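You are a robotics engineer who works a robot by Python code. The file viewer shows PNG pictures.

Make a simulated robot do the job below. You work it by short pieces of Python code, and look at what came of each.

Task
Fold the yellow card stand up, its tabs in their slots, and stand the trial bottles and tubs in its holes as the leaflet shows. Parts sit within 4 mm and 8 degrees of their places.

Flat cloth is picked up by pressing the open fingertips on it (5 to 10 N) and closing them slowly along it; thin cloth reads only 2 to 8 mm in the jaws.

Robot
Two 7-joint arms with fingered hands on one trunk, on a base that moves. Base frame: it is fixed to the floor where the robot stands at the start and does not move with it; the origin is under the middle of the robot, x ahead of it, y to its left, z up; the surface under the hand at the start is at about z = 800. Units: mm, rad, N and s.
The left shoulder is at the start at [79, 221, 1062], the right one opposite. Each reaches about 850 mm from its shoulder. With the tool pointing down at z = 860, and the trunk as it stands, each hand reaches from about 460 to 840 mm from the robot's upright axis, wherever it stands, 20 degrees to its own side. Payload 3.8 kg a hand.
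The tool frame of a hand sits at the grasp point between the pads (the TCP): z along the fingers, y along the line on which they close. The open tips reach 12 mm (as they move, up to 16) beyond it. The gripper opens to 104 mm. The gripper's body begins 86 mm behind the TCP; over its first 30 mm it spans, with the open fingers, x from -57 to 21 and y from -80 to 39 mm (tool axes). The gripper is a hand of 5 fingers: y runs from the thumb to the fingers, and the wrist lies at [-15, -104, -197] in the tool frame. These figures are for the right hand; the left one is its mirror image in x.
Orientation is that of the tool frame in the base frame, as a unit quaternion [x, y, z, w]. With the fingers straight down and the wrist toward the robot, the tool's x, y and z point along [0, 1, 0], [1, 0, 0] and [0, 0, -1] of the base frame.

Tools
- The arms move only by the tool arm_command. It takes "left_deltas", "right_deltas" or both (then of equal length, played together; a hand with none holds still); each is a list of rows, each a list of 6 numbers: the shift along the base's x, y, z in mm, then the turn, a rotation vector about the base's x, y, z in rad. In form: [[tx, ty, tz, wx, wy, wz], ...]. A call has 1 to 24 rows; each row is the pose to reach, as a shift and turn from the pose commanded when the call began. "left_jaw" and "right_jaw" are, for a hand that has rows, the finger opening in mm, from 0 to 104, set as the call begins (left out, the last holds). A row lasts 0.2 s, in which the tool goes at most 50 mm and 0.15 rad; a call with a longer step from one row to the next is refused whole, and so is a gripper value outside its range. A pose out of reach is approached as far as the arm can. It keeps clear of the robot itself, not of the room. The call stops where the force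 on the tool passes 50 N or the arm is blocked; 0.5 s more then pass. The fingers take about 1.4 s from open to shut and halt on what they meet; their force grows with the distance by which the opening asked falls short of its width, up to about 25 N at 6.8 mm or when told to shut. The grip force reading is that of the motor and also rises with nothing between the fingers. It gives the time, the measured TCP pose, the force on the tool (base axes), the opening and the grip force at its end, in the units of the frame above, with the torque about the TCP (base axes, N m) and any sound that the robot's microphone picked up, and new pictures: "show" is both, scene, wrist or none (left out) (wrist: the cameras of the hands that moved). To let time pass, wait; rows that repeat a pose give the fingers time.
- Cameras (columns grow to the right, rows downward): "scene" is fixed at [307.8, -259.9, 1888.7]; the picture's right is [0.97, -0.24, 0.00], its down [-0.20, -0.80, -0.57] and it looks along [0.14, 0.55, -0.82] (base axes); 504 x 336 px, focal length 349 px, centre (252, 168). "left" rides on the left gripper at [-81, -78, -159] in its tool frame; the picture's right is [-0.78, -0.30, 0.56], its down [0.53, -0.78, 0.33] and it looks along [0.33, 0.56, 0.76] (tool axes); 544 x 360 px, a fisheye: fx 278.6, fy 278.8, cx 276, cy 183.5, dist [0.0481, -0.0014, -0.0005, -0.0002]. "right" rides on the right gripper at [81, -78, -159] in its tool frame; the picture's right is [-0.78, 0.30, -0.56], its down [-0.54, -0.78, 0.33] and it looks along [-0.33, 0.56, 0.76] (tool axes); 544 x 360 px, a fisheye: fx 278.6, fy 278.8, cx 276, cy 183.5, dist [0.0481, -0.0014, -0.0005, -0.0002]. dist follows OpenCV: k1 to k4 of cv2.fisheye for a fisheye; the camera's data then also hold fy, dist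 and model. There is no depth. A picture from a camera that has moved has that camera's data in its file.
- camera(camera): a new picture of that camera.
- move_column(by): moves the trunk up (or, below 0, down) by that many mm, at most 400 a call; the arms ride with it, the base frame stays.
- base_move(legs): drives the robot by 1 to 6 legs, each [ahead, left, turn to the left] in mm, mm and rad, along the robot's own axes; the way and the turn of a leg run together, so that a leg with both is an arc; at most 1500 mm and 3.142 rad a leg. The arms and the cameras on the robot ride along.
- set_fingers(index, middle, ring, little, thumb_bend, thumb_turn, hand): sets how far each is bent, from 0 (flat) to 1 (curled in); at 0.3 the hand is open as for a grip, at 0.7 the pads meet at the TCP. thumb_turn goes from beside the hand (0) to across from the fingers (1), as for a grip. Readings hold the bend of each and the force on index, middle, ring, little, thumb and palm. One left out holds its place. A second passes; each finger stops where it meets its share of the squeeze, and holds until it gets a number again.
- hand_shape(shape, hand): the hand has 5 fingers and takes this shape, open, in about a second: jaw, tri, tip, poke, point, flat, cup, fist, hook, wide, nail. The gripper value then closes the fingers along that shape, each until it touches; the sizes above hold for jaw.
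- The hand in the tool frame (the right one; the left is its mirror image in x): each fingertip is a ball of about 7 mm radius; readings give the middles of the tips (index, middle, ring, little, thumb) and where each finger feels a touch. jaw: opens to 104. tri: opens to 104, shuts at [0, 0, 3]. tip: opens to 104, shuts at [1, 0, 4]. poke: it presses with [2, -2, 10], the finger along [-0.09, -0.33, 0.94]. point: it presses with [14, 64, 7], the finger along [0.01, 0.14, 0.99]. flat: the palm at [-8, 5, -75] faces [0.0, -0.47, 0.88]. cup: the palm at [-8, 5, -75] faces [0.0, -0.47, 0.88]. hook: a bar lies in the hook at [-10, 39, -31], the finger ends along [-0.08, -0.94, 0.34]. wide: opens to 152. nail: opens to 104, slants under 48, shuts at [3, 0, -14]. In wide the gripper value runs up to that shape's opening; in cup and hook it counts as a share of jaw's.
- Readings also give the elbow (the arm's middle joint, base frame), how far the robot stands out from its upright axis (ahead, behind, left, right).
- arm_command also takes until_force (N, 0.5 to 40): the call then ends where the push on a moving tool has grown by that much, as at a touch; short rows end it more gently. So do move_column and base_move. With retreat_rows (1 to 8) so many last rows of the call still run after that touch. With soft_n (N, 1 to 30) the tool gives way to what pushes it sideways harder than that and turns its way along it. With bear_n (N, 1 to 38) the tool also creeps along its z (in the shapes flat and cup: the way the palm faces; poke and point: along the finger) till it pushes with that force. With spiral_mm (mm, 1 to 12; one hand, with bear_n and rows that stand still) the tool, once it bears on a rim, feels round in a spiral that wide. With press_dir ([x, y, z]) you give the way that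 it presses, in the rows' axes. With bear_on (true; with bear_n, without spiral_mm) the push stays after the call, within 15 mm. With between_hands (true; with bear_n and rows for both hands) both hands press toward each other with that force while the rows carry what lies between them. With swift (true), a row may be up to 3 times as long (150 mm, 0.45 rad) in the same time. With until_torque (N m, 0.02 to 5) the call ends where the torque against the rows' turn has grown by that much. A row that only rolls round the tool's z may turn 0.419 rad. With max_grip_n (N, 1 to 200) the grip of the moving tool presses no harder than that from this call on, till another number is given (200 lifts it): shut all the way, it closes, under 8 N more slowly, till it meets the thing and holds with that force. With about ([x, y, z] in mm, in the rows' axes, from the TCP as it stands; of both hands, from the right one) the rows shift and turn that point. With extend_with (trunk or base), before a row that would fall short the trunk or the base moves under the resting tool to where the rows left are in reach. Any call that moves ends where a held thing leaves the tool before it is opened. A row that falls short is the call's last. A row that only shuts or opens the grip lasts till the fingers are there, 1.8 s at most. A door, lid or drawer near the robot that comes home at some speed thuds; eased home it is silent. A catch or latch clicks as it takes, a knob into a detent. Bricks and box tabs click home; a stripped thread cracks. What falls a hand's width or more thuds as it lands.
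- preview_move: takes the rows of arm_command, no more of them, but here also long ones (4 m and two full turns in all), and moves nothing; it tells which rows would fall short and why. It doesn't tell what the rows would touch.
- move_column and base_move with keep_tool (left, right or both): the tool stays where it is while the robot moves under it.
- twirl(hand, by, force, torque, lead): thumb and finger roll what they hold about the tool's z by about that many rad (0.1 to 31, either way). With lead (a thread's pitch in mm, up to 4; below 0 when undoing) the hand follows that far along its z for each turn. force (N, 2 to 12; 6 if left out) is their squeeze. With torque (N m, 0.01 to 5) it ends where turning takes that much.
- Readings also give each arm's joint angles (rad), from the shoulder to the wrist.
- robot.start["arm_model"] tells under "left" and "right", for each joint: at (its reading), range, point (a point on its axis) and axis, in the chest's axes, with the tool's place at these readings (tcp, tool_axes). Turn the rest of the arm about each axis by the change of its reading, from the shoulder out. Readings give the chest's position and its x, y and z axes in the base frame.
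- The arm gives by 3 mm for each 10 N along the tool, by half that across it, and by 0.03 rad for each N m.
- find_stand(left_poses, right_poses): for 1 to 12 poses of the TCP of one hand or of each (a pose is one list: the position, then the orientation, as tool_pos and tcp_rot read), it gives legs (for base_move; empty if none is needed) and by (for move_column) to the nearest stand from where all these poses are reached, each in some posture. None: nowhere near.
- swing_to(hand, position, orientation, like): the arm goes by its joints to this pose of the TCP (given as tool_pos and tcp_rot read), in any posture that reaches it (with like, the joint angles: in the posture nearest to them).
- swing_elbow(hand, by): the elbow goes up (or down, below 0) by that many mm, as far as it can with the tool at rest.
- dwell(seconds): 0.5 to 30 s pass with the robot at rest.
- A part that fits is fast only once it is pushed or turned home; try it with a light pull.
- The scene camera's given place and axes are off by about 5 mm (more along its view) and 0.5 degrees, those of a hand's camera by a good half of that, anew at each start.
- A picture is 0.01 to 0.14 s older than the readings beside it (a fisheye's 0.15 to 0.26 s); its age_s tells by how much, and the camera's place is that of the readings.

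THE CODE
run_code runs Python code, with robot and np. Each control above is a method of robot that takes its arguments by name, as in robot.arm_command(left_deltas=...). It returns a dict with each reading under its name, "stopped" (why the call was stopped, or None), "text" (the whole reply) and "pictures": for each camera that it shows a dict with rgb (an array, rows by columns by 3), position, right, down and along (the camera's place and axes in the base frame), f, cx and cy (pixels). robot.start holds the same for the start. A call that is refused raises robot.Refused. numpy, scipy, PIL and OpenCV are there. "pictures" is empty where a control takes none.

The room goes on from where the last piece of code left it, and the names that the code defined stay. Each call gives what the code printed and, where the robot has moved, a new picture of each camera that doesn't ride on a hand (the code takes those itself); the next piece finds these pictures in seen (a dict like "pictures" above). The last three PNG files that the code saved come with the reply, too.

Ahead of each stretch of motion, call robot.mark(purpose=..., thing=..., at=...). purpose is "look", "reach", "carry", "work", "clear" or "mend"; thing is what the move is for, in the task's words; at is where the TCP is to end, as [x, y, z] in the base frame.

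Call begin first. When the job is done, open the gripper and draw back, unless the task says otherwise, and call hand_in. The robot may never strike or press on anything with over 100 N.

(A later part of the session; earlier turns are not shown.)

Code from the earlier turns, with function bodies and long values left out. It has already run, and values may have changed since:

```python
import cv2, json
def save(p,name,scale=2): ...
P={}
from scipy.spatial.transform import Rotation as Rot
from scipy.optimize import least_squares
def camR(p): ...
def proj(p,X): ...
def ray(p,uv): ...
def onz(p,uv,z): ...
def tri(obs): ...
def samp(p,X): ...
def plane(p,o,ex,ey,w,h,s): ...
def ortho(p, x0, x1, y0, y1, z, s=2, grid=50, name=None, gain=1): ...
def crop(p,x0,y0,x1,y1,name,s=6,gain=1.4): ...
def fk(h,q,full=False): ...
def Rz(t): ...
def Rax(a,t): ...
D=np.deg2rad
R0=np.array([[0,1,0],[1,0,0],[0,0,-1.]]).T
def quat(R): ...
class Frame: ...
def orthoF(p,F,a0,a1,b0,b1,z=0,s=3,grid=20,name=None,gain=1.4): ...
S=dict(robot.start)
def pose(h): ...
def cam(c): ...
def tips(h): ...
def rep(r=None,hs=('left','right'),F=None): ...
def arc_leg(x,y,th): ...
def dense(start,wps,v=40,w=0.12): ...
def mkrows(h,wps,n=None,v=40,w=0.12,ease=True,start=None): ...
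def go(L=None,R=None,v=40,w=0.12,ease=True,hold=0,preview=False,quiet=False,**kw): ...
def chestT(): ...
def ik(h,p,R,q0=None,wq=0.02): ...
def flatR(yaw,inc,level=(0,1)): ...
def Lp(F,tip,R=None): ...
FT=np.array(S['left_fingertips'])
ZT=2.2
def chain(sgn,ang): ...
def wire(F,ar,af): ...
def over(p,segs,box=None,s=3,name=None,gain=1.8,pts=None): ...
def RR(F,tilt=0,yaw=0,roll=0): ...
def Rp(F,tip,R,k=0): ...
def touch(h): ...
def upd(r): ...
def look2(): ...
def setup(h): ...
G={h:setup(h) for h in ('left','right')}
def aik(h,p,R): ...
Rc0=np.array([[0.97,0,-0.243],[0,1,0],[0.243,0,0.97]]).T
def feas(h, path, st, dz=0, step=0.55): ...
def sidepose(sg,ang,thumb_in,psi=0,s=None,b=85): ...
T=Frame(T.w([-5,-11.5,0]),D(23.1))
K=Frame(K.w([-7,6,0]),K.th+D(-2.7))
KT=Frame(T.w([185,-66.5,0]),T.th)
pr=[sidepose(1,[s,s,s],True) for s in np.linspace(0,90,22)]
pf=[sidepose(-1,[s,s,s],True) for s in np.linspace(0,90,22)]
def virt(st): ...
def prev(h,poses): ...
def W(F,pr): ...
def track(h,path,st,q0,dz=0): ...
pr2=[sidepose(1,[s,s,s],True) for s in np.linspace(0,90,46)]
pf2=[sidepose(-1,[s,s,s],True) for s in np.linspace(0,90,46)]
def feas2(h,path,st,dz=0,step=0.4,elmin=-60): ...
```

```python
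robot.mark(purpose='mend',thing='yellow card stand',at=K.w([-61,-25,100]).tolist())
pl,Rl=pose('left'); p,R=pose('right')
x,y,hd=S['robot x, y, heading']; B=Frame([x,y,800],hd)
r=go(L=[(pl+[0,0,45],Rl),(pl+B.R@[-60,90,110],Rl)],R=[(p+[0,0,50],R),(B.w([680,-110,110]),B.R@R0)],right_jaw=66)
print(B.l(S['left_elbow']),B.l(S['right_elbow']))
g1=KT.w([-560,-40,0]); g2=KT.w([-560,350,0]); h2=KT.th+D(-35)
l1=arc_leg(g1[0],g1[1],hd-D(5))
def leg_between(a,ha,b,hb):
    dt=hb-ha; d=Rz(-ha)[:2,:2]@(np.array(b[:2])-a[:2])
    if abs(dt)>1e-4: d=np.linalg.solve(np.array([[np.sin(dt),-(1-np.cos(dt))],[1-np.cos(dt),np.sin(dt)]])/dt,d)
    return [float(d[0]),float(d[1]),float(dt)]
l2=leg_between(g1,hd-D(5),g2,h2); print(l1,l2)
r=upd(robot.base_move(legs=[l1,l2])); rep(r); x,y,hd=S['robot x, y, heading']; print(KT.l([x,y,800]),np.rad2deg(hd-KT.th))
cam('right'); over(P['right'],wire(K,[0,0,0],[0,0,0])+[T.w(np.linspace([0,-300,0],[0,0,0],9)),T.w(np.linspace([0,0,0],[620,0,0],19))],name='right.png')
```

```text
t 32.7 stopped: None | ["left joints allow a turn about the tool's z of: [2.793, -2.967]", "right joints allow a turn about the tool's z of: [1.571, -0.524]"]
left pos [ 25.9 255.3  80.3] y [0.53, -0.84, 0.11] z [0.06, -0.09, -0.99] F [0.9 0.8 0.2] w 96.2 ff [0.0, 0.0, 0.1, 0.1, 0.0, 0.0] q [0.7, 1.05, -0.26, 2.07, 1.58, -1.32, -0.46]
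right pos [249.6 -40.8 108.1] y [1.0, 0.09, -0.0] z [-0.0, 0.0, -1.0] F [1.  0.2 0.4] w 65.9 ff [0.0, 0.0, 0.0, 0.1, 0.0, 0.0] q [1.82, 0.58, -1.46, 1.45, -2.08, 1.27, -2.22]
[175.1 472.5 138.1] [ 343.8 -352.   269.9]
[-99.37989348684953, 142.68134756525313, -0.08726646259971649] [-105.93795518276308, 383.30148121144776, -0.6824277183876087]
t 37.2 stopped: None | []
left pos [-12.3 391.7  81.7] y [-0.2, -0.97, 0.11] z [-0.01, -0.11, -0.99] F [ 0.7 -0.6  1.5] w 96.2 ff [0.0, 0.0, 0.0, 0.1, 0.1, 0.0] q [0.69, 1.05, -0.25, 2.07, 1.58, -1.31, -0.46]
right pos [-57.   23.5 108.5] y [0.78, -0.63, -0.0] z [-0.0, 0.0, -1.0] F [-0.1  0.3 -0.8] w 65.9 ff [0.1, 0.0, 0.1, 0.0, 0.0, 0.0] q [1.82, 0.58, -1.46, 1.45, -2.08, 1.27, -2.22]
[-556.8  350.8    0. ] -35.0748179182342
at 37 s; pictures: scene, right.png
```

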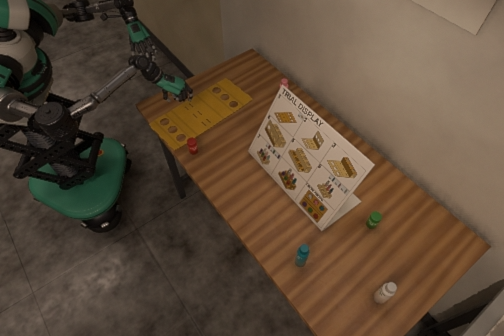

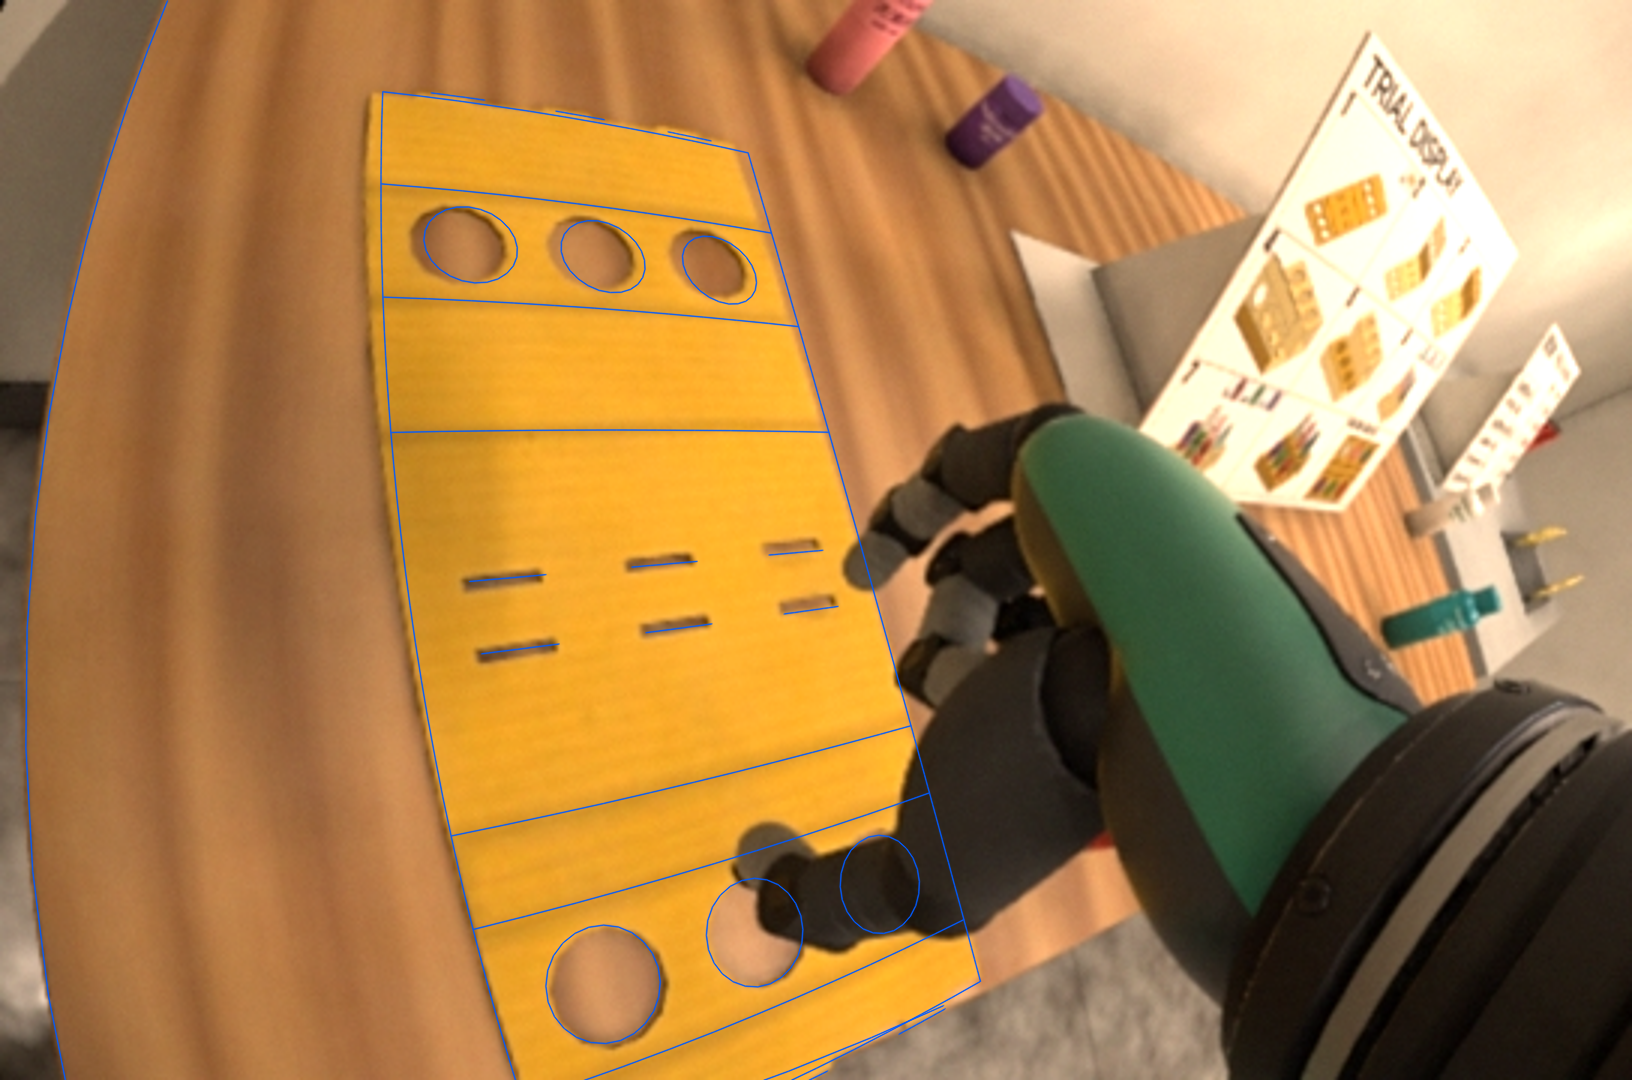

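```python
def ymap(p):
    im=p['rgb'].astype(np.float32)+1; r_,g_,b_=im[...,0],im[...,1],im[...,2]
    return np.clip(((g_-b_)/(g_+b_+8)-0.33)/0.2,0,1)
def fitcard(p,F,amin=-150,amax=175,it=3,verbose=True):
    Y=ymap(p); im=p['rgb'].astype(np.float32)+1; hand=((im[...,0]/im[...,1]<1.17)).astype(np.uint8); hand=cv2.dilate(hand,np.ones((3,3)))
    pts=[];nr=[]
    for ac in (149.8,-123.7):
        for b in (-57.5,0,57.5):
            for t in np.linspace(0,2*np.pi,24,endpoint=False): pts.append([ac+19.2*np.cos(t),b+19.2*np.sin(t)]); nr.append([-np.cos(t),-np.sin(t)])
    for a in np.arange(-150,176,6.):
        pts+= [[a,93.5],[a,-93.5]]; nr+=[[0,1],[0,-1]]
    pts=np.array(pts); nr=np.array(nr,float); k=(pts[:,0]>=amin)&(pts[:,0]<=amax); pts=pts[k]; nr=nr[k]
    for i in range(it):
        off=np.linspace(-9,9,37) if i==0 else np.linspace(-4,4,33)
        X=np.concatenate([pts[:,None]+off[None,:,None]*nr[:,None],np.full((len(pts),len(off),1),ZT)],2)
        uv=proj(p,F.w(X)).astype(np.float32)-.5
        v=cv2.remap(Y,uv[...,0],uv[...,1],cv2.INTER_LINEAR,borderValue=-9); hd_=cv2.remap(hand,uv[...,0],uv[...,1],cv2.INTER_NEAREST)
        cdir=F.l(p['position'])[:2]-pts; facing=(cdir*nr).sum(1)/F.l(p['position'])[2]
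        ok=(v.min(1)>-.1)&(v[:,:3].mean(1)>.7)&(v[:,-3:].mean(1)<.3)&((hd_.max(1)==0))
        d=off[0]+v.mean(1)*(off[-1]-off[0])
        A=np.c_[nr,-pts[:,1]*nr[:,0]+pts[:,0]*nr[:,1]][ok]; 
        s=least_squares(lambda x:A@x[:3]+x[3]-d[ok],np.zeros(4),loss='soft_l1',f_scale=.7,x_scale=[1,1,.01,1]); x=s.x
        F=Frame(F.w([x[0],x[1],0]),F.th+x[2])
    if verbose: print('fit n',ok.sum(),'rms %.2f'%np.std(s.fun),'bias %.2f'%x[3],'in KT',KT.l(F.o),'%.2f deg'%np.rad2deg(F.th-KT.th))
    return F
print(KT.l(K.o),np.rad2deg(K.th-KT.th))
K=fitcard(P['right'],K); C=KT
robot.mark(purpose='reach',thing='yellow card stand',at=K.w([-61,-25,14]).tolist())
r=upd(robot.hand_shape(shape='jaw',hand='right')); r=upd(robot.hand_shape(shape='tri',hand='left'))
print(S['left_fingertips'],S['right_fingertips'])
print('pink',KT.l(onz(P['right'],np.array([832,72])/3,800)),'purple',KT.l(onz(P['right'],np.array([968,148])/3,800)))
print('leaflet foot',KT.l(onz(P['right'],np.array([1012,232])/3,800)))
go(R=[(K.w([-66,-25,14]),RR(K,0,-35)),(KT.w([-66,-25,14]),RR(KT,0,-35))],preview=True)
```

```text
[  -8.7 -148.1    0. ] 3.91545437040485
fit n 190 rms 0.58 bias -0.72 in KT [  -8.8 -145.6    0. ] 5.34 deg
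[[-8.7, 61.3, 2.3], [8.7, 60.0, 4.2], [24.4, -6.7, -51.1], [39.3, -9.2, -56.2], [-8.2, -54.1, 4.7]] [[6.0, 56.6, 3.2], [-10.7, 59.1, 4.3], [-27.7, 59.9, 0.1], [-43.3, 57.8, -18.5], [-0.3, -60.0, 1.3]]
pink [ 335.5 -308.6    0. ] purple [ 310.4 -422.2    0. ]
leaflet foot [ 237.6 -436.3    0. ]
10 every row is in reach
right fingertips at the last pose, as now bent (base frame): [[286.0, 870.0, 811.0], [285.0, 852.0, 810.0], [281.0, 836.0, 814.0], [276.0, 822.0, 833.0], [171.0, 888.0, 813.0]]
at 39 s; pictures: scene
```

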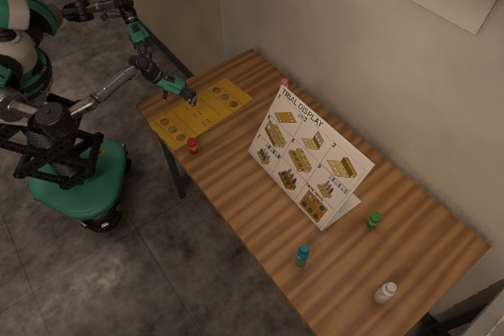

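```python
go(R=[(K.w([-64,-15,50]),RR(K,0,-35)),(K.w([-64,-20,20]),RR(K,0,-35))],right_jaw=62,quiet=True)
r=go(R=[(K.w([-64,-20,4]),RR(K,0,-35))],v=4,ease=False,until_force=5)
print(touch('right'))
p,R=pose('right'); pl=K.l(p)
robot.mark(purpose='work',thing='yellow card stand',at=KT.w(pl).tolist())
r=go(R=[(KT.w(pl),RR(KT,0,-35))],v=14,bear_n=8,bear_on=True)
print(touch('right'))
cam('right'); K=fitcard(P['right'],Frame(KT.w([0,-4,0]),KT.th),it=5)
over(P['right'],wire(K,[0,0,0],[0,0,0])+[T.w(np.linspace([0,-300,0],[0,0,0],9)),T.w(np.linspace([0,0,0],[620,0,0],19))],name='right.png')
```

```text
t 43.7 stopped: stopped in row 4 (right hand): the force on the tool changed by as much as was asked; the commanded pose now lies on the row's line, as far along as the tool got | ["right joints allow a turn about the tool's z of: [1.571, -0.349]", "stopped in row 4 (right hand): the force on the tool changed by as much as was asked; the commanded pose now lies on the row's line, as far along as the tool got"]
right pos [ -71.3 -170.7   15.1] y [0.87, -0.49, 0.0] z [0.0, -0.0, -1.0] F [0.1 0.7 1.3] w 62.0 ff [0.0, 1.7, 0.0, 0.0, 0.0, 0.1] q [1.67, 0.63, -1.5, 1.36, -2.11, 1.02, -2.38]
[None, [-39.7, -47.8, 3.8], None, None, None]
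t 46.7 stopped: None | ["right joints allow a turn about the tool's z of: [1.571, -0.698]"]
right pos [-64.8 -20.9  14.2] y [0.82, -0.57, 0.01] z [0.01, -0.01, -1.0] F [-1.7 -3.3  7.5] w 62.8 ff [0.5, 7.6, 0.0, 0.0, 0.0, 0.1] q [1.67, 0.46, -1.55, 1.61, -2.32, 1.29, -1.89]
[[-6.7, 110.1, 2.9], [-20.5, 98.4, 2.5], None, None, None]
fit n 39 rms 1.07 bias -0.19 in KT [-18.9   5.4   0. ] 5.10 deg
at 47 s; pictures: scene, right.png
```

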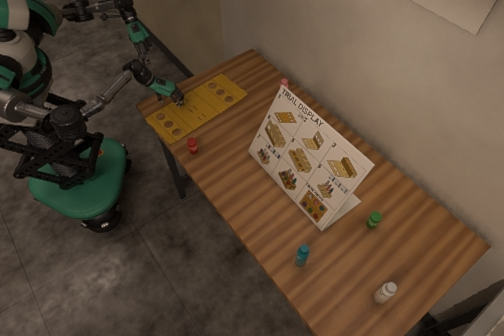

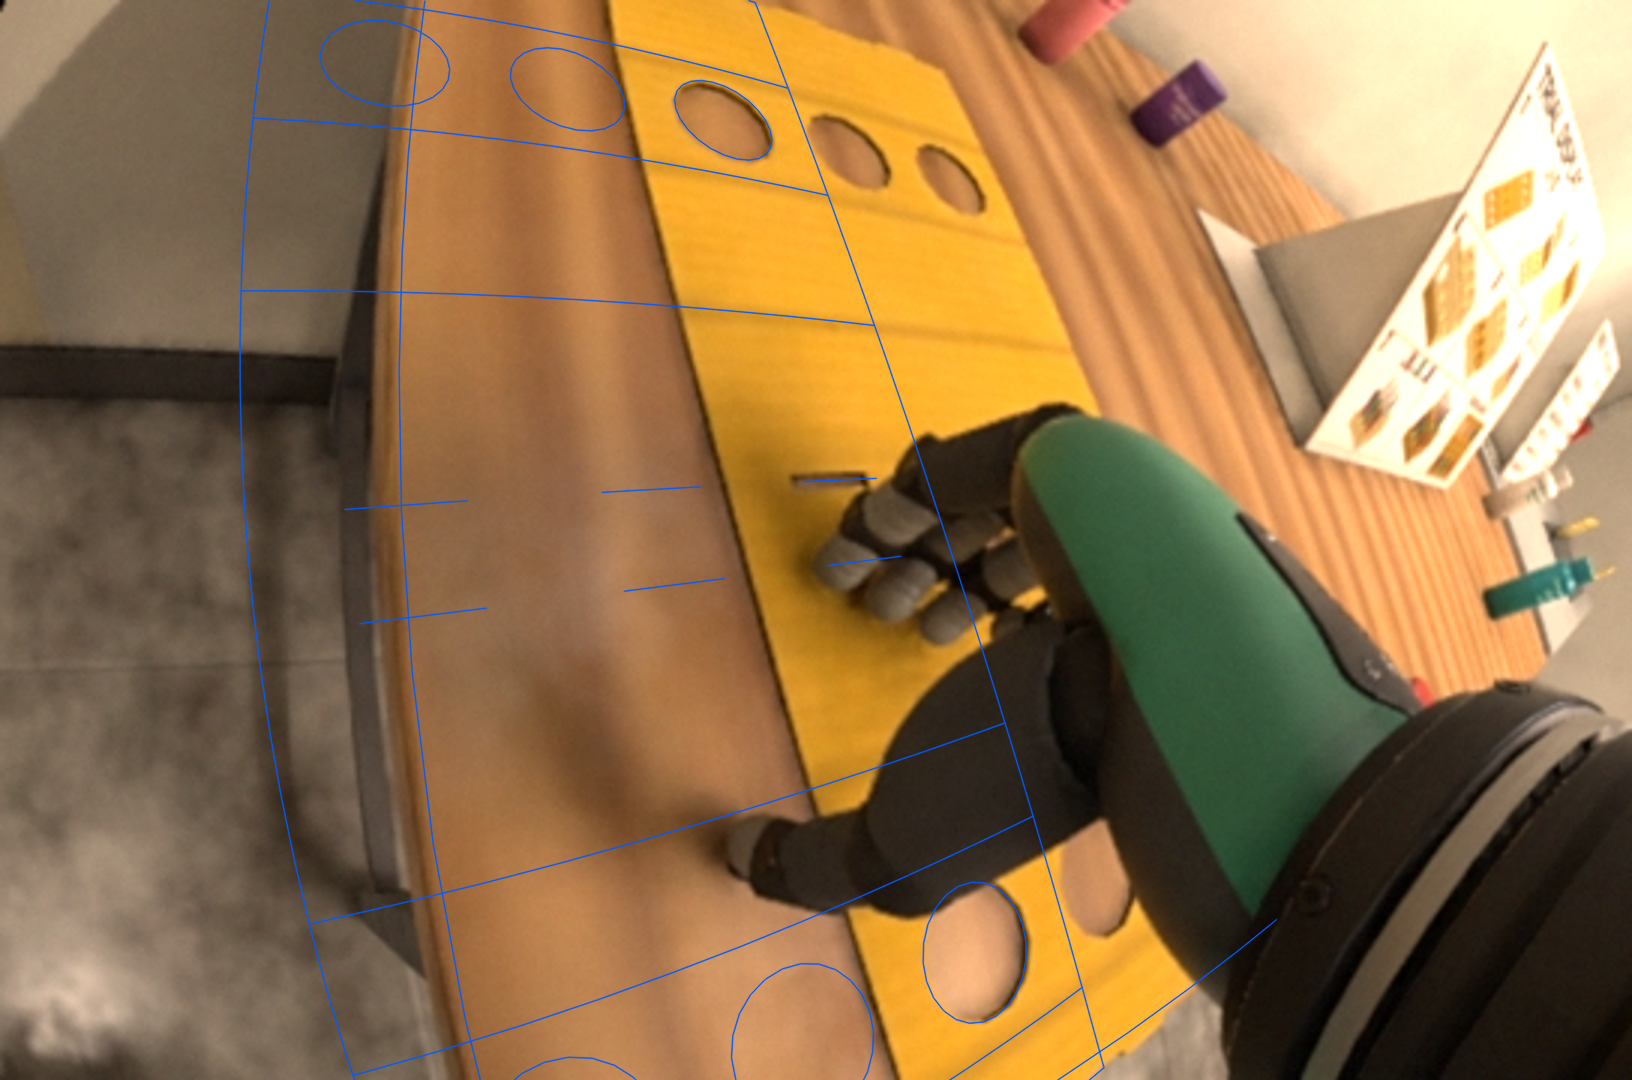

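```python
K=fitcard(P['right'],Frame(K.w([0,-115,0]),K.th),it=4)
robot.mark(purpose='mend',thing='yellow card stand',at=K.w([-110,0,0]).tolist())
FTR=FT*[-1,1,1]
Mx=np.diag([1,-1,1.]); Mt=np.diag([-1,1,1.])
def flatRR(yaw,inc,roll=0):
    R=Mx@flatR(D(-yaw),D(inc))@Mt
    fw=R@np.array([0,.88,.47]); return Rax(fw,D(roll))@R
RF=flatRR(-22,28,-3); print((FTR-FTR[1])@RF.T,'cam',RF@(np.array([81,-78,-159])-FTR[1]))
def Rfp(F,tip,R=None):
    R=RF if R is None else R
    return F.w(np.array(tip)-R@FTR[1]),F.R@R
p,R=pose('right')
print(KT.l(Rfp(K,[-38,-30,9])[0]))
r=go(R=[(p+[0,0,25],R),Rfp(K,[-38,-25,75])])
r=upd(robot.hand_shape(shape='flat',hand='right')); print(S['right_fingertips'],S['left_fingertips'])
cam('right'); K=fitcard(P['right'],K); print(S['right_fingertips'])
over(P['right'],wire(K,[0,0,0],[0,0,0])+[T.w(np.linspace([0,-300,0],[0,0,0],9)),T.w(np.linspace([0,0,0],[620,0,0],19))],name='right.png')
```

```text
fit n 134 rms 0.70 bias -0.30 in KT [ -10.2 -108.     0. ] 5.44 deg
[[ -5.2  25.7  -1. ]
 [  0.    0.    0. ]
 [-15.9 -18.2   6.8]
 [-45.  -29.3  18.9]
 [-29.4  67.9  21.1]] cam [-140.5  159.9  128.4]
[-146.8 -109.5  -11.3]
t 48.5 stopped: None | ["right joints allow a turn about the tool's z of: [2.967, -0.349]"]
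right pos [-146.9 -102.4   49.9] y [0.97, -0.22, -0.02] z [-0.04, -0.1, -0.99] F [ 0.1 -0.2  0.4] w 62.2 ff [0.0, 0.0, 0.1, 0.0, 0.0, 0.1] q [1.73, 0.86, -1.51, 1.84, -2.08, 1.13, -2.48]
[[10.9, 92.7, -22.0], [-11.5, 101.4, -13.9], [-32.0, 91.0, -16.4], [-54.2, 72.3, -33.5], [46.5, 53.5, -45.8]] [[-8.1, 58.9, 3.2], [9.4, 59.2, 3.3], [24.9, -7.3, -56.2], [35.9, -7.4, -62.1], [-0.1, -58.5, 1.6]]
fit n 174 rms 0.60 bias -0.45 in KT [ -10.1 -110.     0. ] 5.27 deg
[[10.9, 92.7, -22.0], [-11.5, 101.4, -13.9], [-32.0, 91.0, -16.4], [-54.2, 72.3, -33.5], [46.5, 53.5, -45.8]]
at 50 s; pictures: scene, right.png
```

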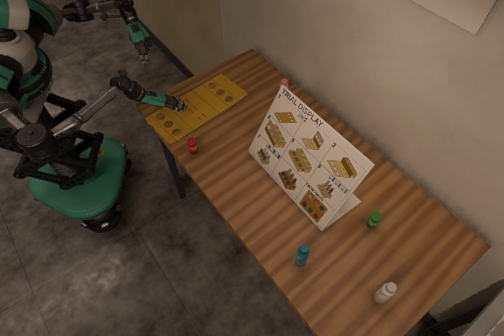

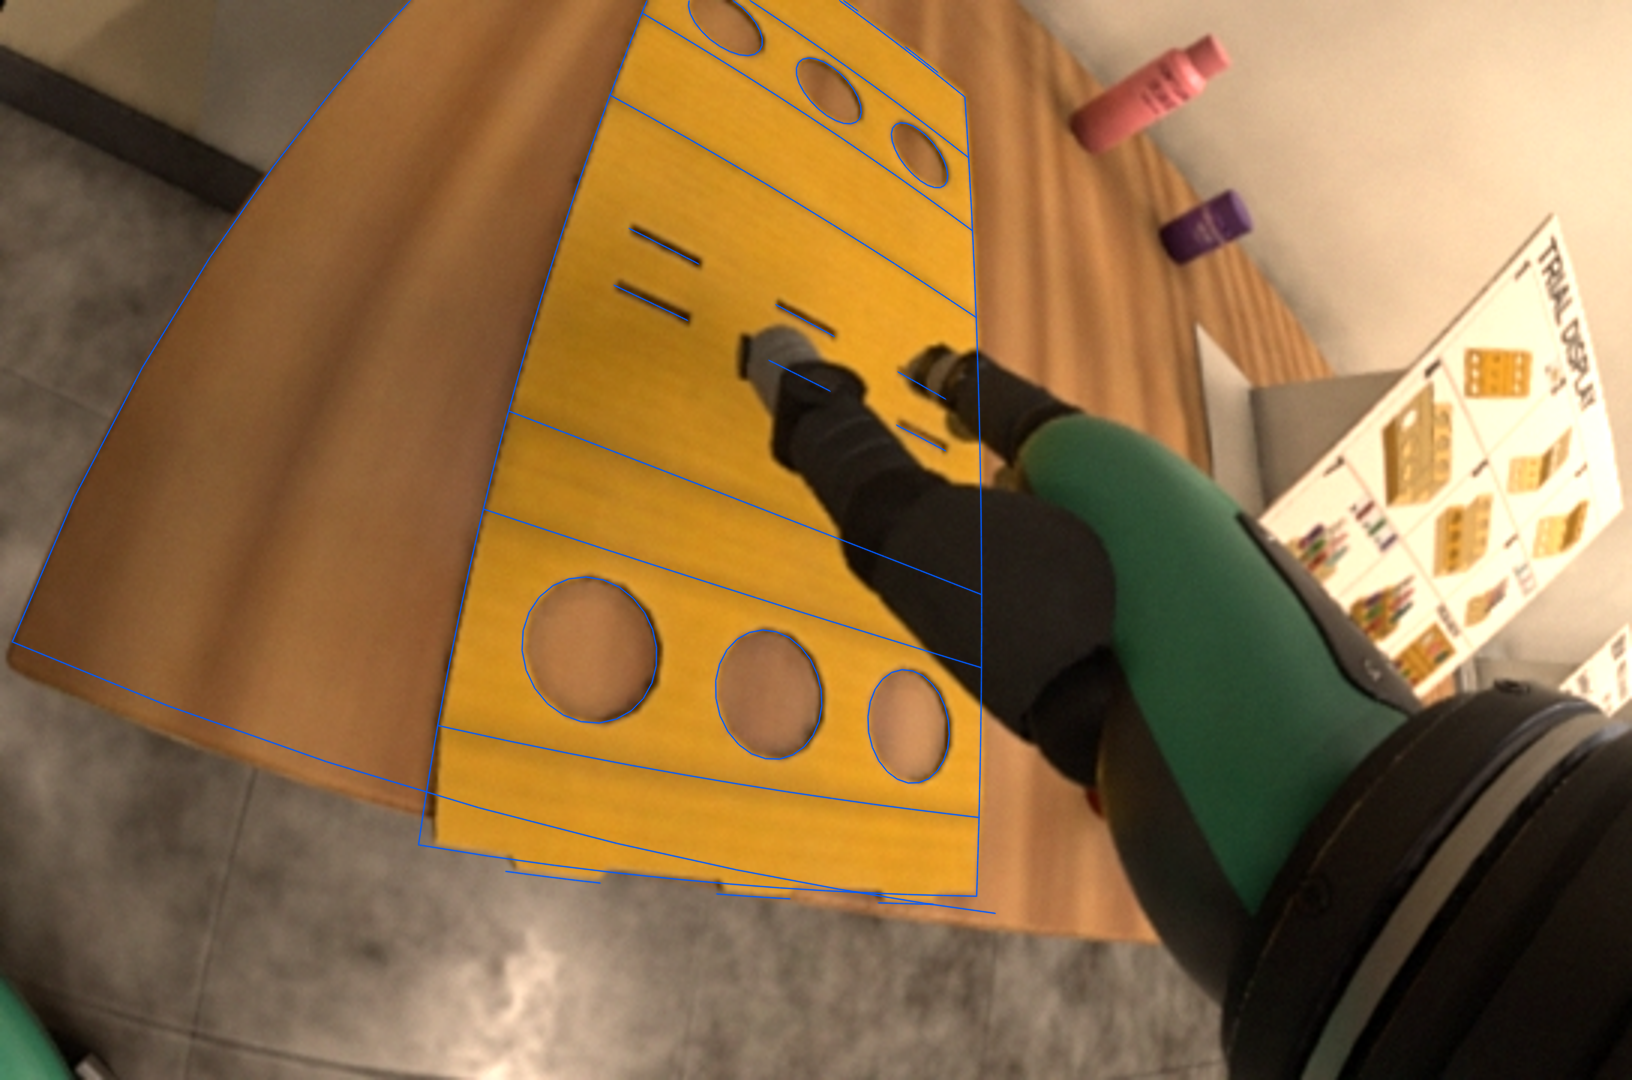

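```python
robot.mark(purpose='reach',thing='yellow card stand',at=Rfp(K,[-38,-30,9])[0].tolist())
RF=flatRR(-22,28,-7); print((FTR-FTR[1])@RF.T)
go(R=[Rfp(K,[-38,-30,20])],quiet=True); print(K.l(tips('right')))
r=go(R=[Rfp(K,[-38,-30,0])],v=4,ease=False,until_force=5)
print(touch('right'))
r=upd(robot.arm_command(right_deltas=[[0]*6]*3,bear_n=7,bear_on=True,press_dir=[0,0,-1])); rep(r,('right',)); print(touch('right'),K.l(tips('right')))
```

```text
[[ -6.1  25.4  -2.4]
 [  0.    0.    0. ]
 [-15.1 -18.3   8.2]
 [-43.6 -29.5  21.6]
 [-31.2  68.   18. ]]
[[-42.5  -6.2  21.4]
 [-39.  -30.5  19.2]
 [-53.  -47.5  28.7]
 [-79.  -60.1  44.3]
 [-71.9  36.8  38.3]]
t 52.5 stopped: stopped in row 5 (right hand): the force on the tool changed by as much as was asked; the commanded pose now lies on the row's line, as far along as the tool got | ["right joints allow a turn about the tool's z of: [2.967, -0.349]", "stopped in row 5 (right hand): the force on the tool changed by as much as was asked; the commanded pose now lies on the row's line, as far along as the tool got"]
right pos [-146.  -115.6  -13.9] y [0.98, -0.19, 0.01] z [-0.02, -0.18, -0.98] F [ 1.2 -0.4  2.8] w 0.1 ff [1.5, 1.6, 0.0, 0.0, 0.1, 0.0] q [1.62, 0.85, -1.58, 1.81, -2.28, 1.01, -2.46]
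[[-38.9, -4.8, 3.6], [-36.3, -29.6, 3.5], None, None, None]
t 53.7 stopped: None | ["right joints allow a turn about the tool's z of: [2.967, -0.349]"]
right pos [-146.8 -114.9  -16.6] y [0.98, -0.2, 0.01] z [-0.02, -0.18, -0.98] F [-0.7  0.3  5.3] w 95.8 ff [0.9, 4.8, 0.0, 0.0, 0.0, 0.1] q [1.62, 0.85, -1.58, 1.81, -2.29, 1.01, -2.44]
[[-39.2, -5.3, 1.8], [-36.4, -30.3, 2.1], None, None, None] [[-38.9  -4.7   7.7]
 [-36.3 -28.9   7.6]
 [-51.8 -47.4  14.5]
 [-78.3 -59.6  29.7]
 [-70.   37.2  23.2]]
at 54 s; pictures: scene
```

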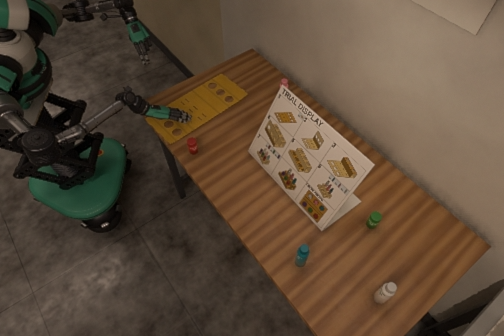

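```python
RF=flatRR(-22,28,-11)
tp=K.l(tips('right')[1]); FTR=np.array(S['right_fingertips'])
robot.mark(purpose='work',thing='yellow card stand',at=Rfp(KT,tp)[0].tolist())
K1=Frame(K.o+(KT.o-K.o)*0.12,K.th)
r=go(R=[Rfp(K1,tp),Rfp(KT,tp)],v=13,w=0.05,bear_n=8,bear_on=True,press_dir=[0,0,-1])
K=KT; print(touch('right'))
cam('right')
def tableedges(): return [T.w(np.linspace([0,-300,0],[0,0,0],9)),T.w(np.linspace([0,0,0],[620,0,0],19))]
over(P['right'],wire(K,[0,0,0],[0,0,0])+tableedges(),name='right.png')
K=fitcard(P['right'],KT,it=5)
```

```text
t 56.5 stopped: None | ["right joints allow a turn about the tool's z of: [5.411, -0.698]"]
right pos [-137.8    1.2  -13. ] y [0.97, -0.26, 0.0] z [-0.06, -0.23, -0.97] F [-0.5 -2.5  8.3] w 0.0 ff [5.4, 2.9, 0.0, 0.1, 0.0, 0.0] q [1.62, 0.6, -1.6, 1.93, -2.44, 1.34, -2.12]
[[-40.5, -8.0, 2.5], [-36.5, -30.0, 2.5], None, None, None]
fit n 74 rms 0.73 bias -0.19 in KT [-3.  -3.7  0. ] 1.79 deg
at 57 s; pictures: scene, right.png
```

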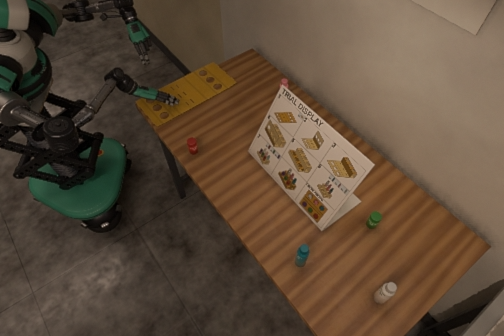

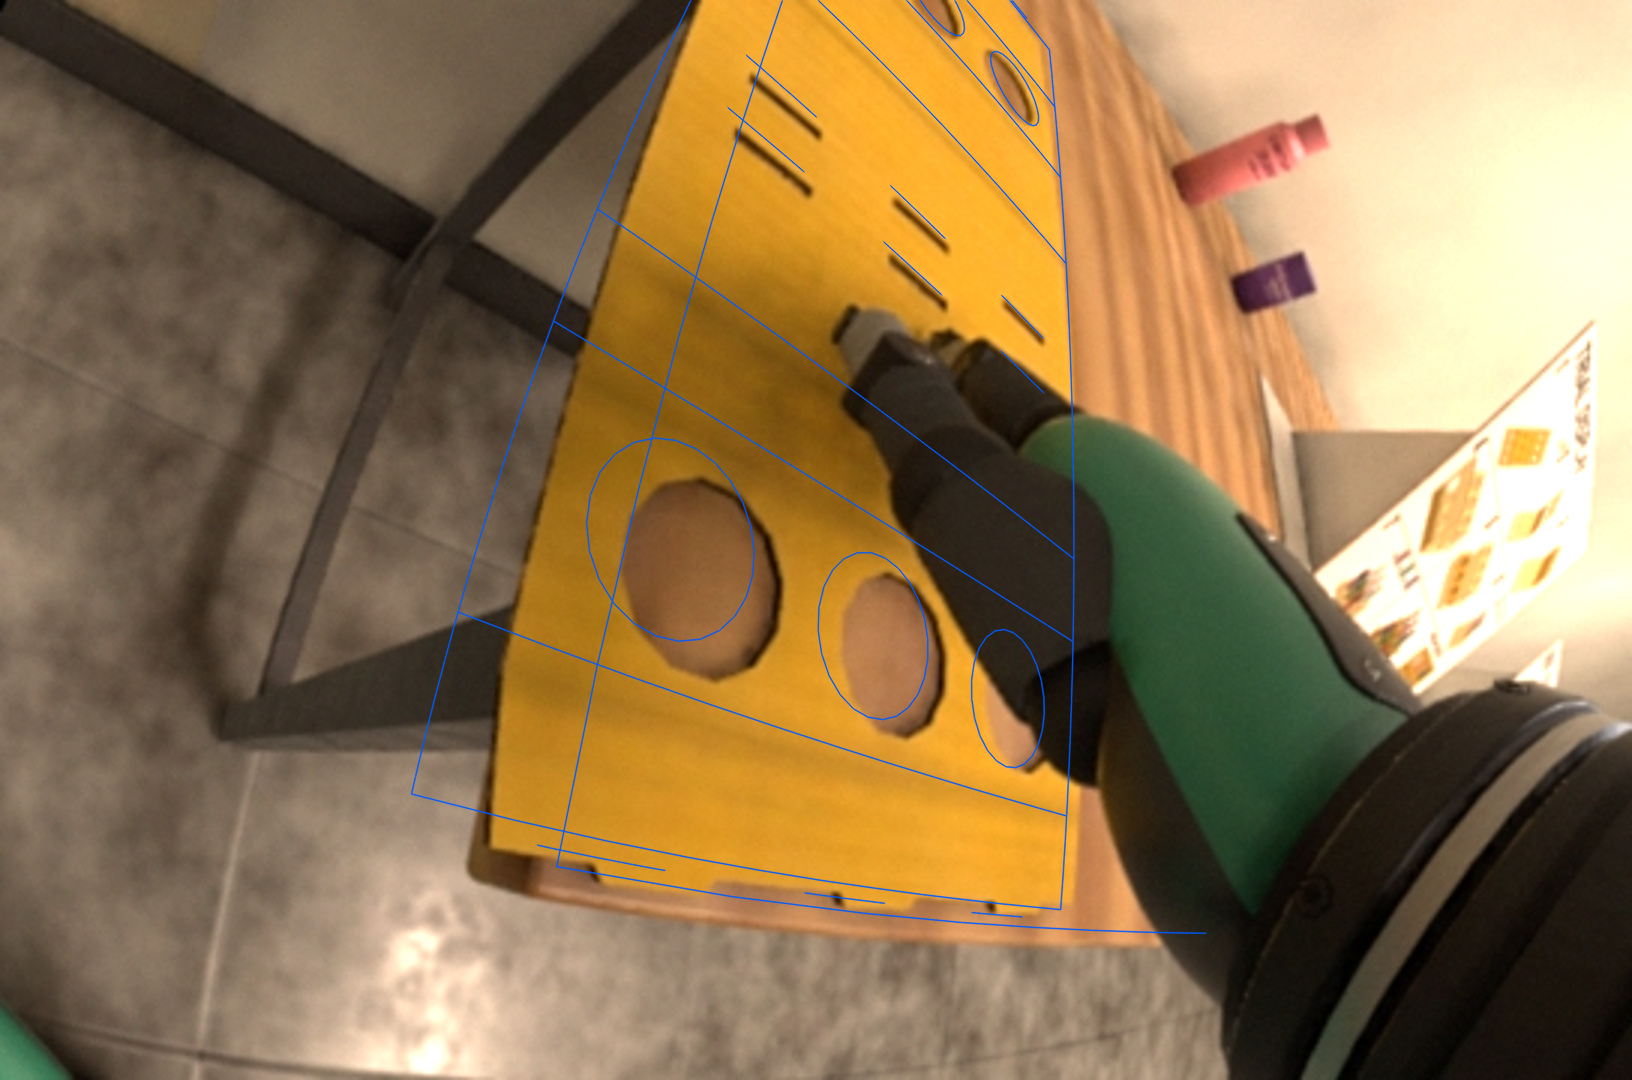

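```python
T=Frame(T.w([-5,4.5,0]),T.th)
Kg=Frame(KT.w([-2,8,0]),KT.th+D(-0.7))
p,R=pose('right')
r=go(R=[(Kg.w(K.l(p)),Kg.R@K.R.T@R)],v=5,w=0.02,hold=1,bear_n=9,bear_on=True,press_dir=[0,0,-1])
cam('right'); K=fitcard(P['right'],Frame(KT.w([-2,6,0]),KT.th),it=5); C=K
over(P['right'],wire(K,[0,0,0],[0,0,0])+tableedges(),name='right.png')
print('overhang rear/front',T.l(K.w([205,91.5,0]))[1],T.l(K.w([-165,92,0]))[1])
x,y,hd=S['robot x, y, heading']; st=np.r_[K.l([x,y,800])[:2],np.rad2deg(hd-K.th)]; print(st)
m,o=feas('left',pr,(st[0],st[1],D(st[2]))); print(m); print(o.round(2)[::3].tolist())
ps=[W(K,sidepose(1,[s,s,s],True)) for s in np.linspace(0,90,19)]
pl,Rl=pose('left'); pre=(ps[0][0]+K.R@[0,60,0],ps[0][1])
print(np.rad2deg(Rot.from_matrix(pre[1]@Rl.T).as_rotvec())@K.R); rep(None,('left',))
for via in ([],[(K.w([120,260,60]),K.R@sidepose(1,[30,30,30],True)[1])],[(K.w([120,260,60]),K.R@sidepose(1,[60,60,60],True)[1]),(K.w([150,230,40]),K.R@sidepose(1,[30,30,30],True)[1])]):
    print(prev('left',via+[pre]+ps).split('\nleft fingertips')[0])
```

```text
t 60.3 stopped: None | ["right joints allow a turn about the tool's z of: [1.571, -0.698]"]
right pos [-136.1   17.8  -15.4] y [0.95, -0.3, -0.0] z [-0.07, -0.22, -0.97] F [ 1.1 -3.7  9.2] w 0.0 ff [5.9, 3.6, 0.0, 0.0, 0.0, 0.0] q [1.61, 0.55, -1.6, 1.92, -2.45, 1.4, -2.06]
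fit n 73 rms 1.11 bias -0.29 in KT [-1.4  4.7  0. ] 1.20 deg
overhang rear/front 29.52348042333685 22.270745250474555
[-548.   357.4  -36.3]
0.6730541362681913
[[1.26, 0.57, -0.82, 0.75, 1.8, -1.01, 1.94, -84.43, 464.92, 144.91], [0.92, 0.62, -0.46, 1.31, 1.16, -0.73, 1.92, -118.43, 514.2, 87.25], [0.71, 0.63, -0.4, 1.57, 0.67, -0.34, 1.82, -149.21, 541.01, 57.48], [0.59, 0.61, -0.41, 1.6, 0.77, 0.15, 1.11, -171.63, 549.18, 39.56], [0.64, 0.63, -0.55, 1.45, 0.36, 0.66, 0.99, -162.48, 547.02, 46.69], [0.74, 0.59, -0.58, 1.24, -0.01, 1.09, 0.72, -150.29, 524.01, 52.76], [1.07, 0.73, -1.09, 1.1, 0.04, 1.32, 0.14, -101.99, 520.56, 112.91], [1.21, 0.79, -1.23, 1.15, -0.25, 1.26, -0.28, -87.52, 527.21, 142.31]]
[  -9.5 -128.9 -115.8]
left pos [-42.2 238.   82.3] y [-0.16, -0.98, 0.11] z [-0.01, -0.11, -0.99] F [-0.   0.4  0.2] w 97.4 ff [0.0, 0.0, 0.1, 0.1, 0.0, 0.1] q [0.69, 1.05, -0.25, 2.07, 1.58, -1.31, -0.46]
left hand would fall short: row 1, 2, 3, 4, 5 (row 1: joint 7 at its end (1 is at the shoulder); short by 75.0 mm and 0.82 rad; another posture of the arm reaches the last pose; with extend_with the robot looks for a place from which the rows are in reach)
left hand would fall short: row 2, 3, 4, 5, 6, 7, 19, 20, 21 (row 2: joint 7 at its end (1 is at the shoulder); short by 39.0 mm and 1.257 rad; another posture of the arm reaches the last pose; with extend_with the robot looks for a place from which the rows are in reach)
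left hand would fall short: row 3, 4, 5, 6, 7 (row 3: joint 7 at its end (1 is at the shoulder); short by 28.0 mm and 1.292 rad; another posture of the arm reaches the last pose; with extend_with the robot looks for a place from which the rows are in reach)
at 62 s; pictures: scene, right.png
```

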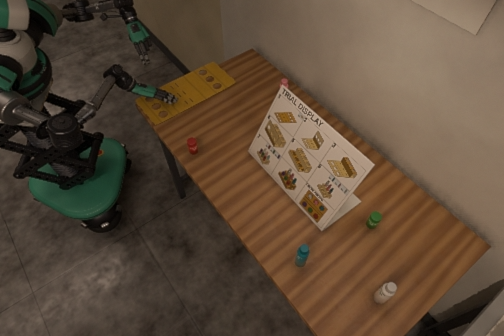

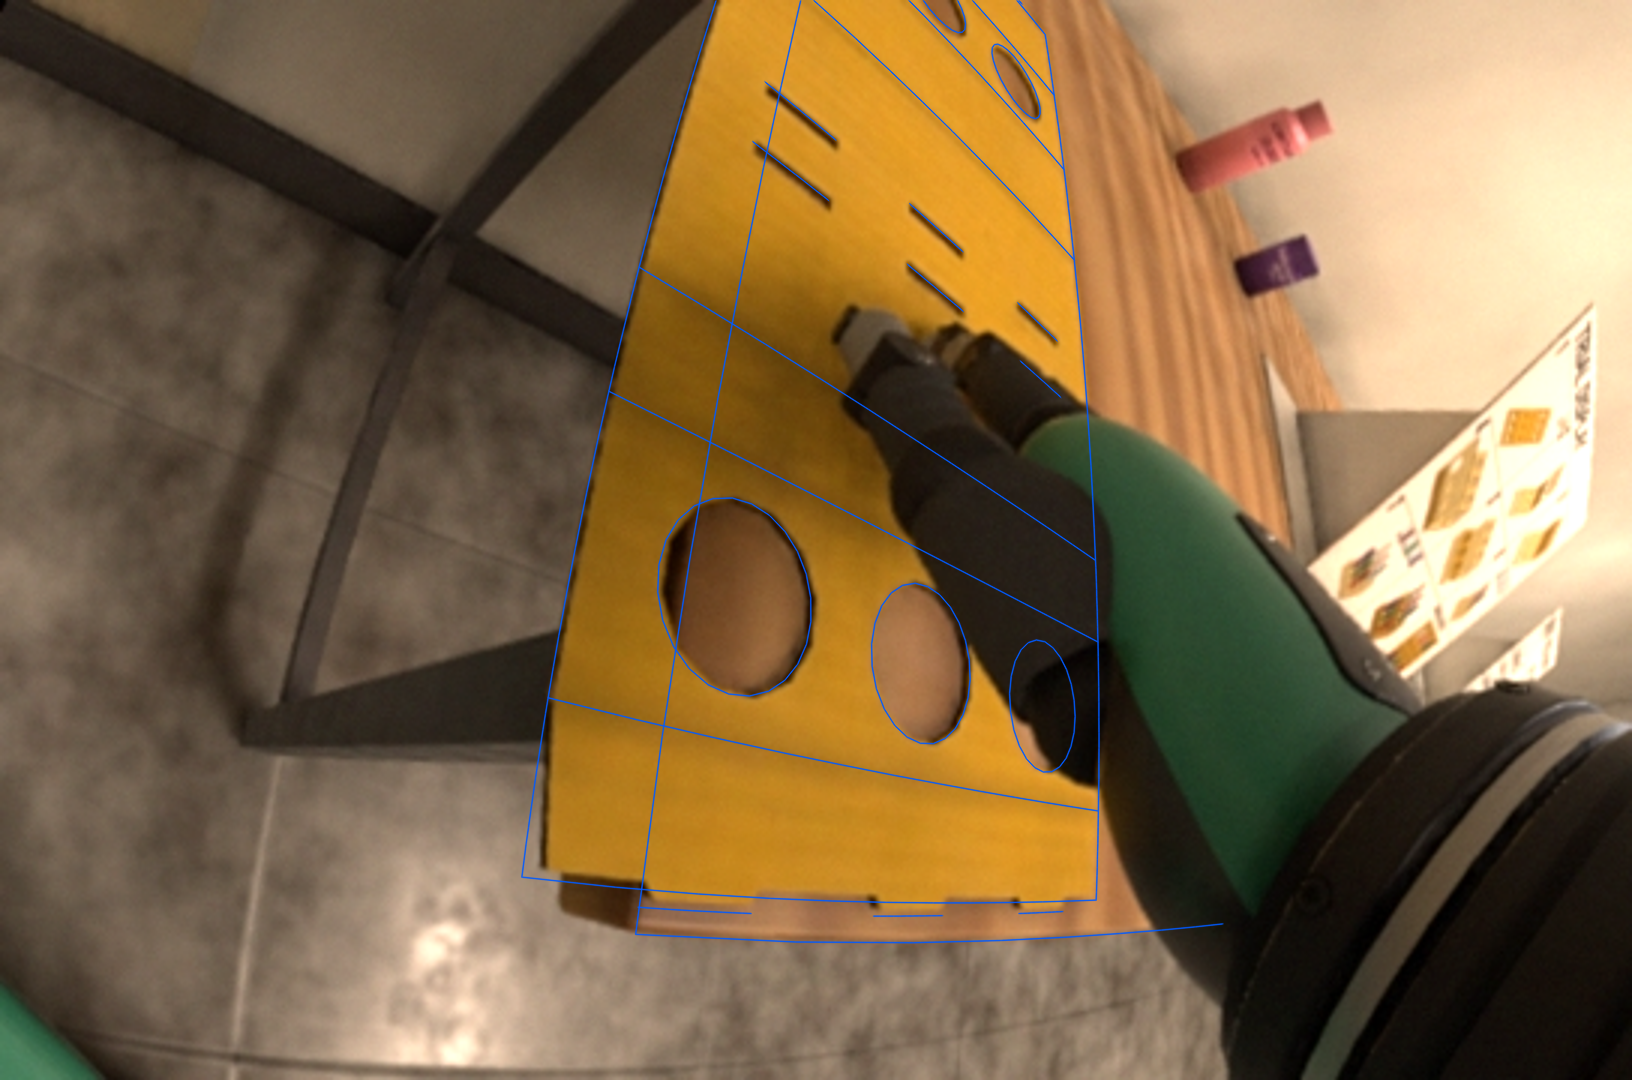

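```python
def fkw(h,q):
    o,Rc=chestT(); p,R=fk(h,q); return o+Rc@p,Rc@R
def jpath(h,target,qlike,n=10):
    q1,e,ea,_=ik(h,*target,q0=qlike); q0=np.array(S[h+'_joint angles']); 
    ps=[fkw(h,q0+(q1-q0)*t) for t in np.linspace(0,1,n+1)[1:-1]]+[target]
    return q1,ps
ps=[W(K,sidepose(1,[s,s,s],True,b=81)) for s in np.linspace(0,90,16)]
pre=(ps[0][0]+K.R@[0,55,0],ps[0][1])
q1,way=jpath('left',pre,[1.2,0.7,-0.8,0.85,1.8,-1.0,1.95],n=7); print(q1.round(2).tolist())
for p_,R_ in way: print(K.l(p_),K.l(p_+R_@[0,60,5]),K.l(p_+R_@[0,-60,5]),'cam',K.l(p_+R_@[-81,-78,-159]))
p,R=pose('right'); print('R cam',K.l(p+R@[81,-78,-159]))
print(prev('left',way+ps).split('\nleft fingertips')[0])
```

```text
[1.18, 0.7, -0.78, 0.87, 1.84, -1.04, 1.93]
[-21.8 219.   77.2] [-10.8 159.8  78.5] [-35.9 276.5  66.5] cam [-63.8 307.4 245.6]
[  3.9 197.2  72.7] [ 32.  144.4  66.1] [-29.7 247.1  71.5] cam [ -1.6 275.8 250.8]
[ 35.6 175.4  67.1] [ 73.7 133.1  47.3] [ -9.2 212.9  81.3] cam [ 70.3 254.4 241.7]
[ 73.4 156.1  58. ] [112.4 126.3  23.2] [ 27.7 179.3  89.6] cam [143.1 246.  216.1]
[115.8 142.1  43.8] [147.1 124.2  -4.4] [ 79.1 151.7  90.6] cam [207.4 251.5 176.3]
[160.2 135.8  24.3] [177.4 126.8 -32.7] [140.  135.3  81.1] cam [256.1 269.9 128.1]
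[203.8 139.    1. ] [203.8 134.  -59. ] [203.8 134.   61. ] cam [284.8 298.   79. ]
R cam [-170.6  150.5  120.6]
left hand would fall short: row 7, 8, 9, 10 (row 7: the arm is stretched; short by 42.0 mm and 4.8 rad; another posture of the arm reaches the last pose; with extend_with the robot looks for a place from which the rows are in reach)
at 64 s; pictures: scene
```

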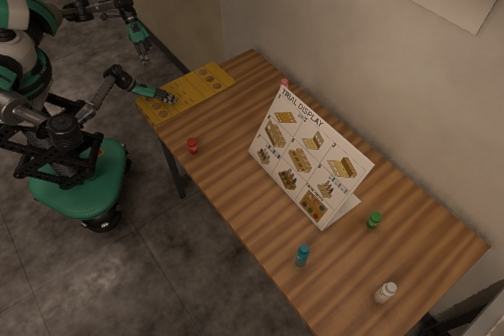

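```python
def unwrap(rows):
    rows=np.array(rows,float); pv=np.zeros(3)
    for r_ in rows:
        v=r_[3:]; n=np.linalg.norm(v)
        if n>1e-6:
            c=[v*(1+2*np.pi*k/n) for k in (-1,0,1)]; v=min(c,key=lambda u:np.linalg.norm(u-pv))
        r_[3:]=v; pv=v.copy()
    return rows
def prev(h,poses):
    p0,Ra=pose(h); rows=unwrap([np.r_[p-p0,Rot.from_matrix(R@Ra.T).as_rotvec()] for p,R in poses]).tolist()
    r=robot.preview_move(**{h+'_deltas':rows}); return r['text'].split('\n'+h+' fingertips')[0]
_mk=mkrows
def mkrows(*a,**k): return unwrap(_mk(*a,**k))
print(prev('left',way+ps))
```

```text
every row is in reach
at 66 s; pictures: scene
```

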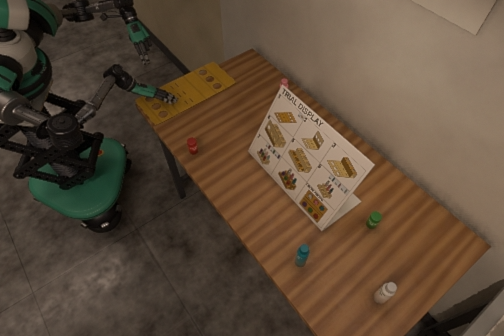

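```python
robot.mark(purpose='reach',thing='yellow card stand',at=ps[0][0].tolist())
n=len(mkrows('left',way,None,45,0.145)); print(n)
if n<=24: r=go(L=way,v=45,w=0.145,left_jaw=30)
else: r=upd(robot.swing_to(hand='left',position=pre[0].tolist(),orientation=quat(pre[1]),like=q1.tolist())); rep(r,('left',))
print(K.l(tips('left')),S['left_fingertips'],K.l(S['left_elbow']))
cam('left'); over(P['left'],wire(K,[0,0,0],[0,0,0])+tableedges(),name='left.png',pts=tips('left')[[0,1,4]])
```

```text
24
t 71.3 stopped: None | ["left joints allow a turn about the tool's z of: [1.222, -0.349]"]
left pos [204.1 137.9   0. ] y [0.0, 0.0, -1.0] z [0.0, -1.0, -0.0] F [ 0.3 -0.1 -0.5] w 30.8 ff [0.1, 0.0, 0.0, 0.0, 0.0, 0.0] q [1.06, 0.57, -0.4, 0.88, 1.51, -1.18, 1.96]
[[211.7 133.9 -22.1]
 [195.2 133.8 -21.7]
 [178.8 192.3   7.7]
 [167.6 199.5   8.1]
 [203.8 134.4  23.1]] [[-7.6, 22.1, 4.0], [8.9, 21.7, 4.1], [25.2, -7.6, -54.5], [36.4, -8.0, -61.7], [0.3, -23.1, 3.4]] [-100.6  490.3  111.2]
at 71 s; pictures: scene, left.png
```

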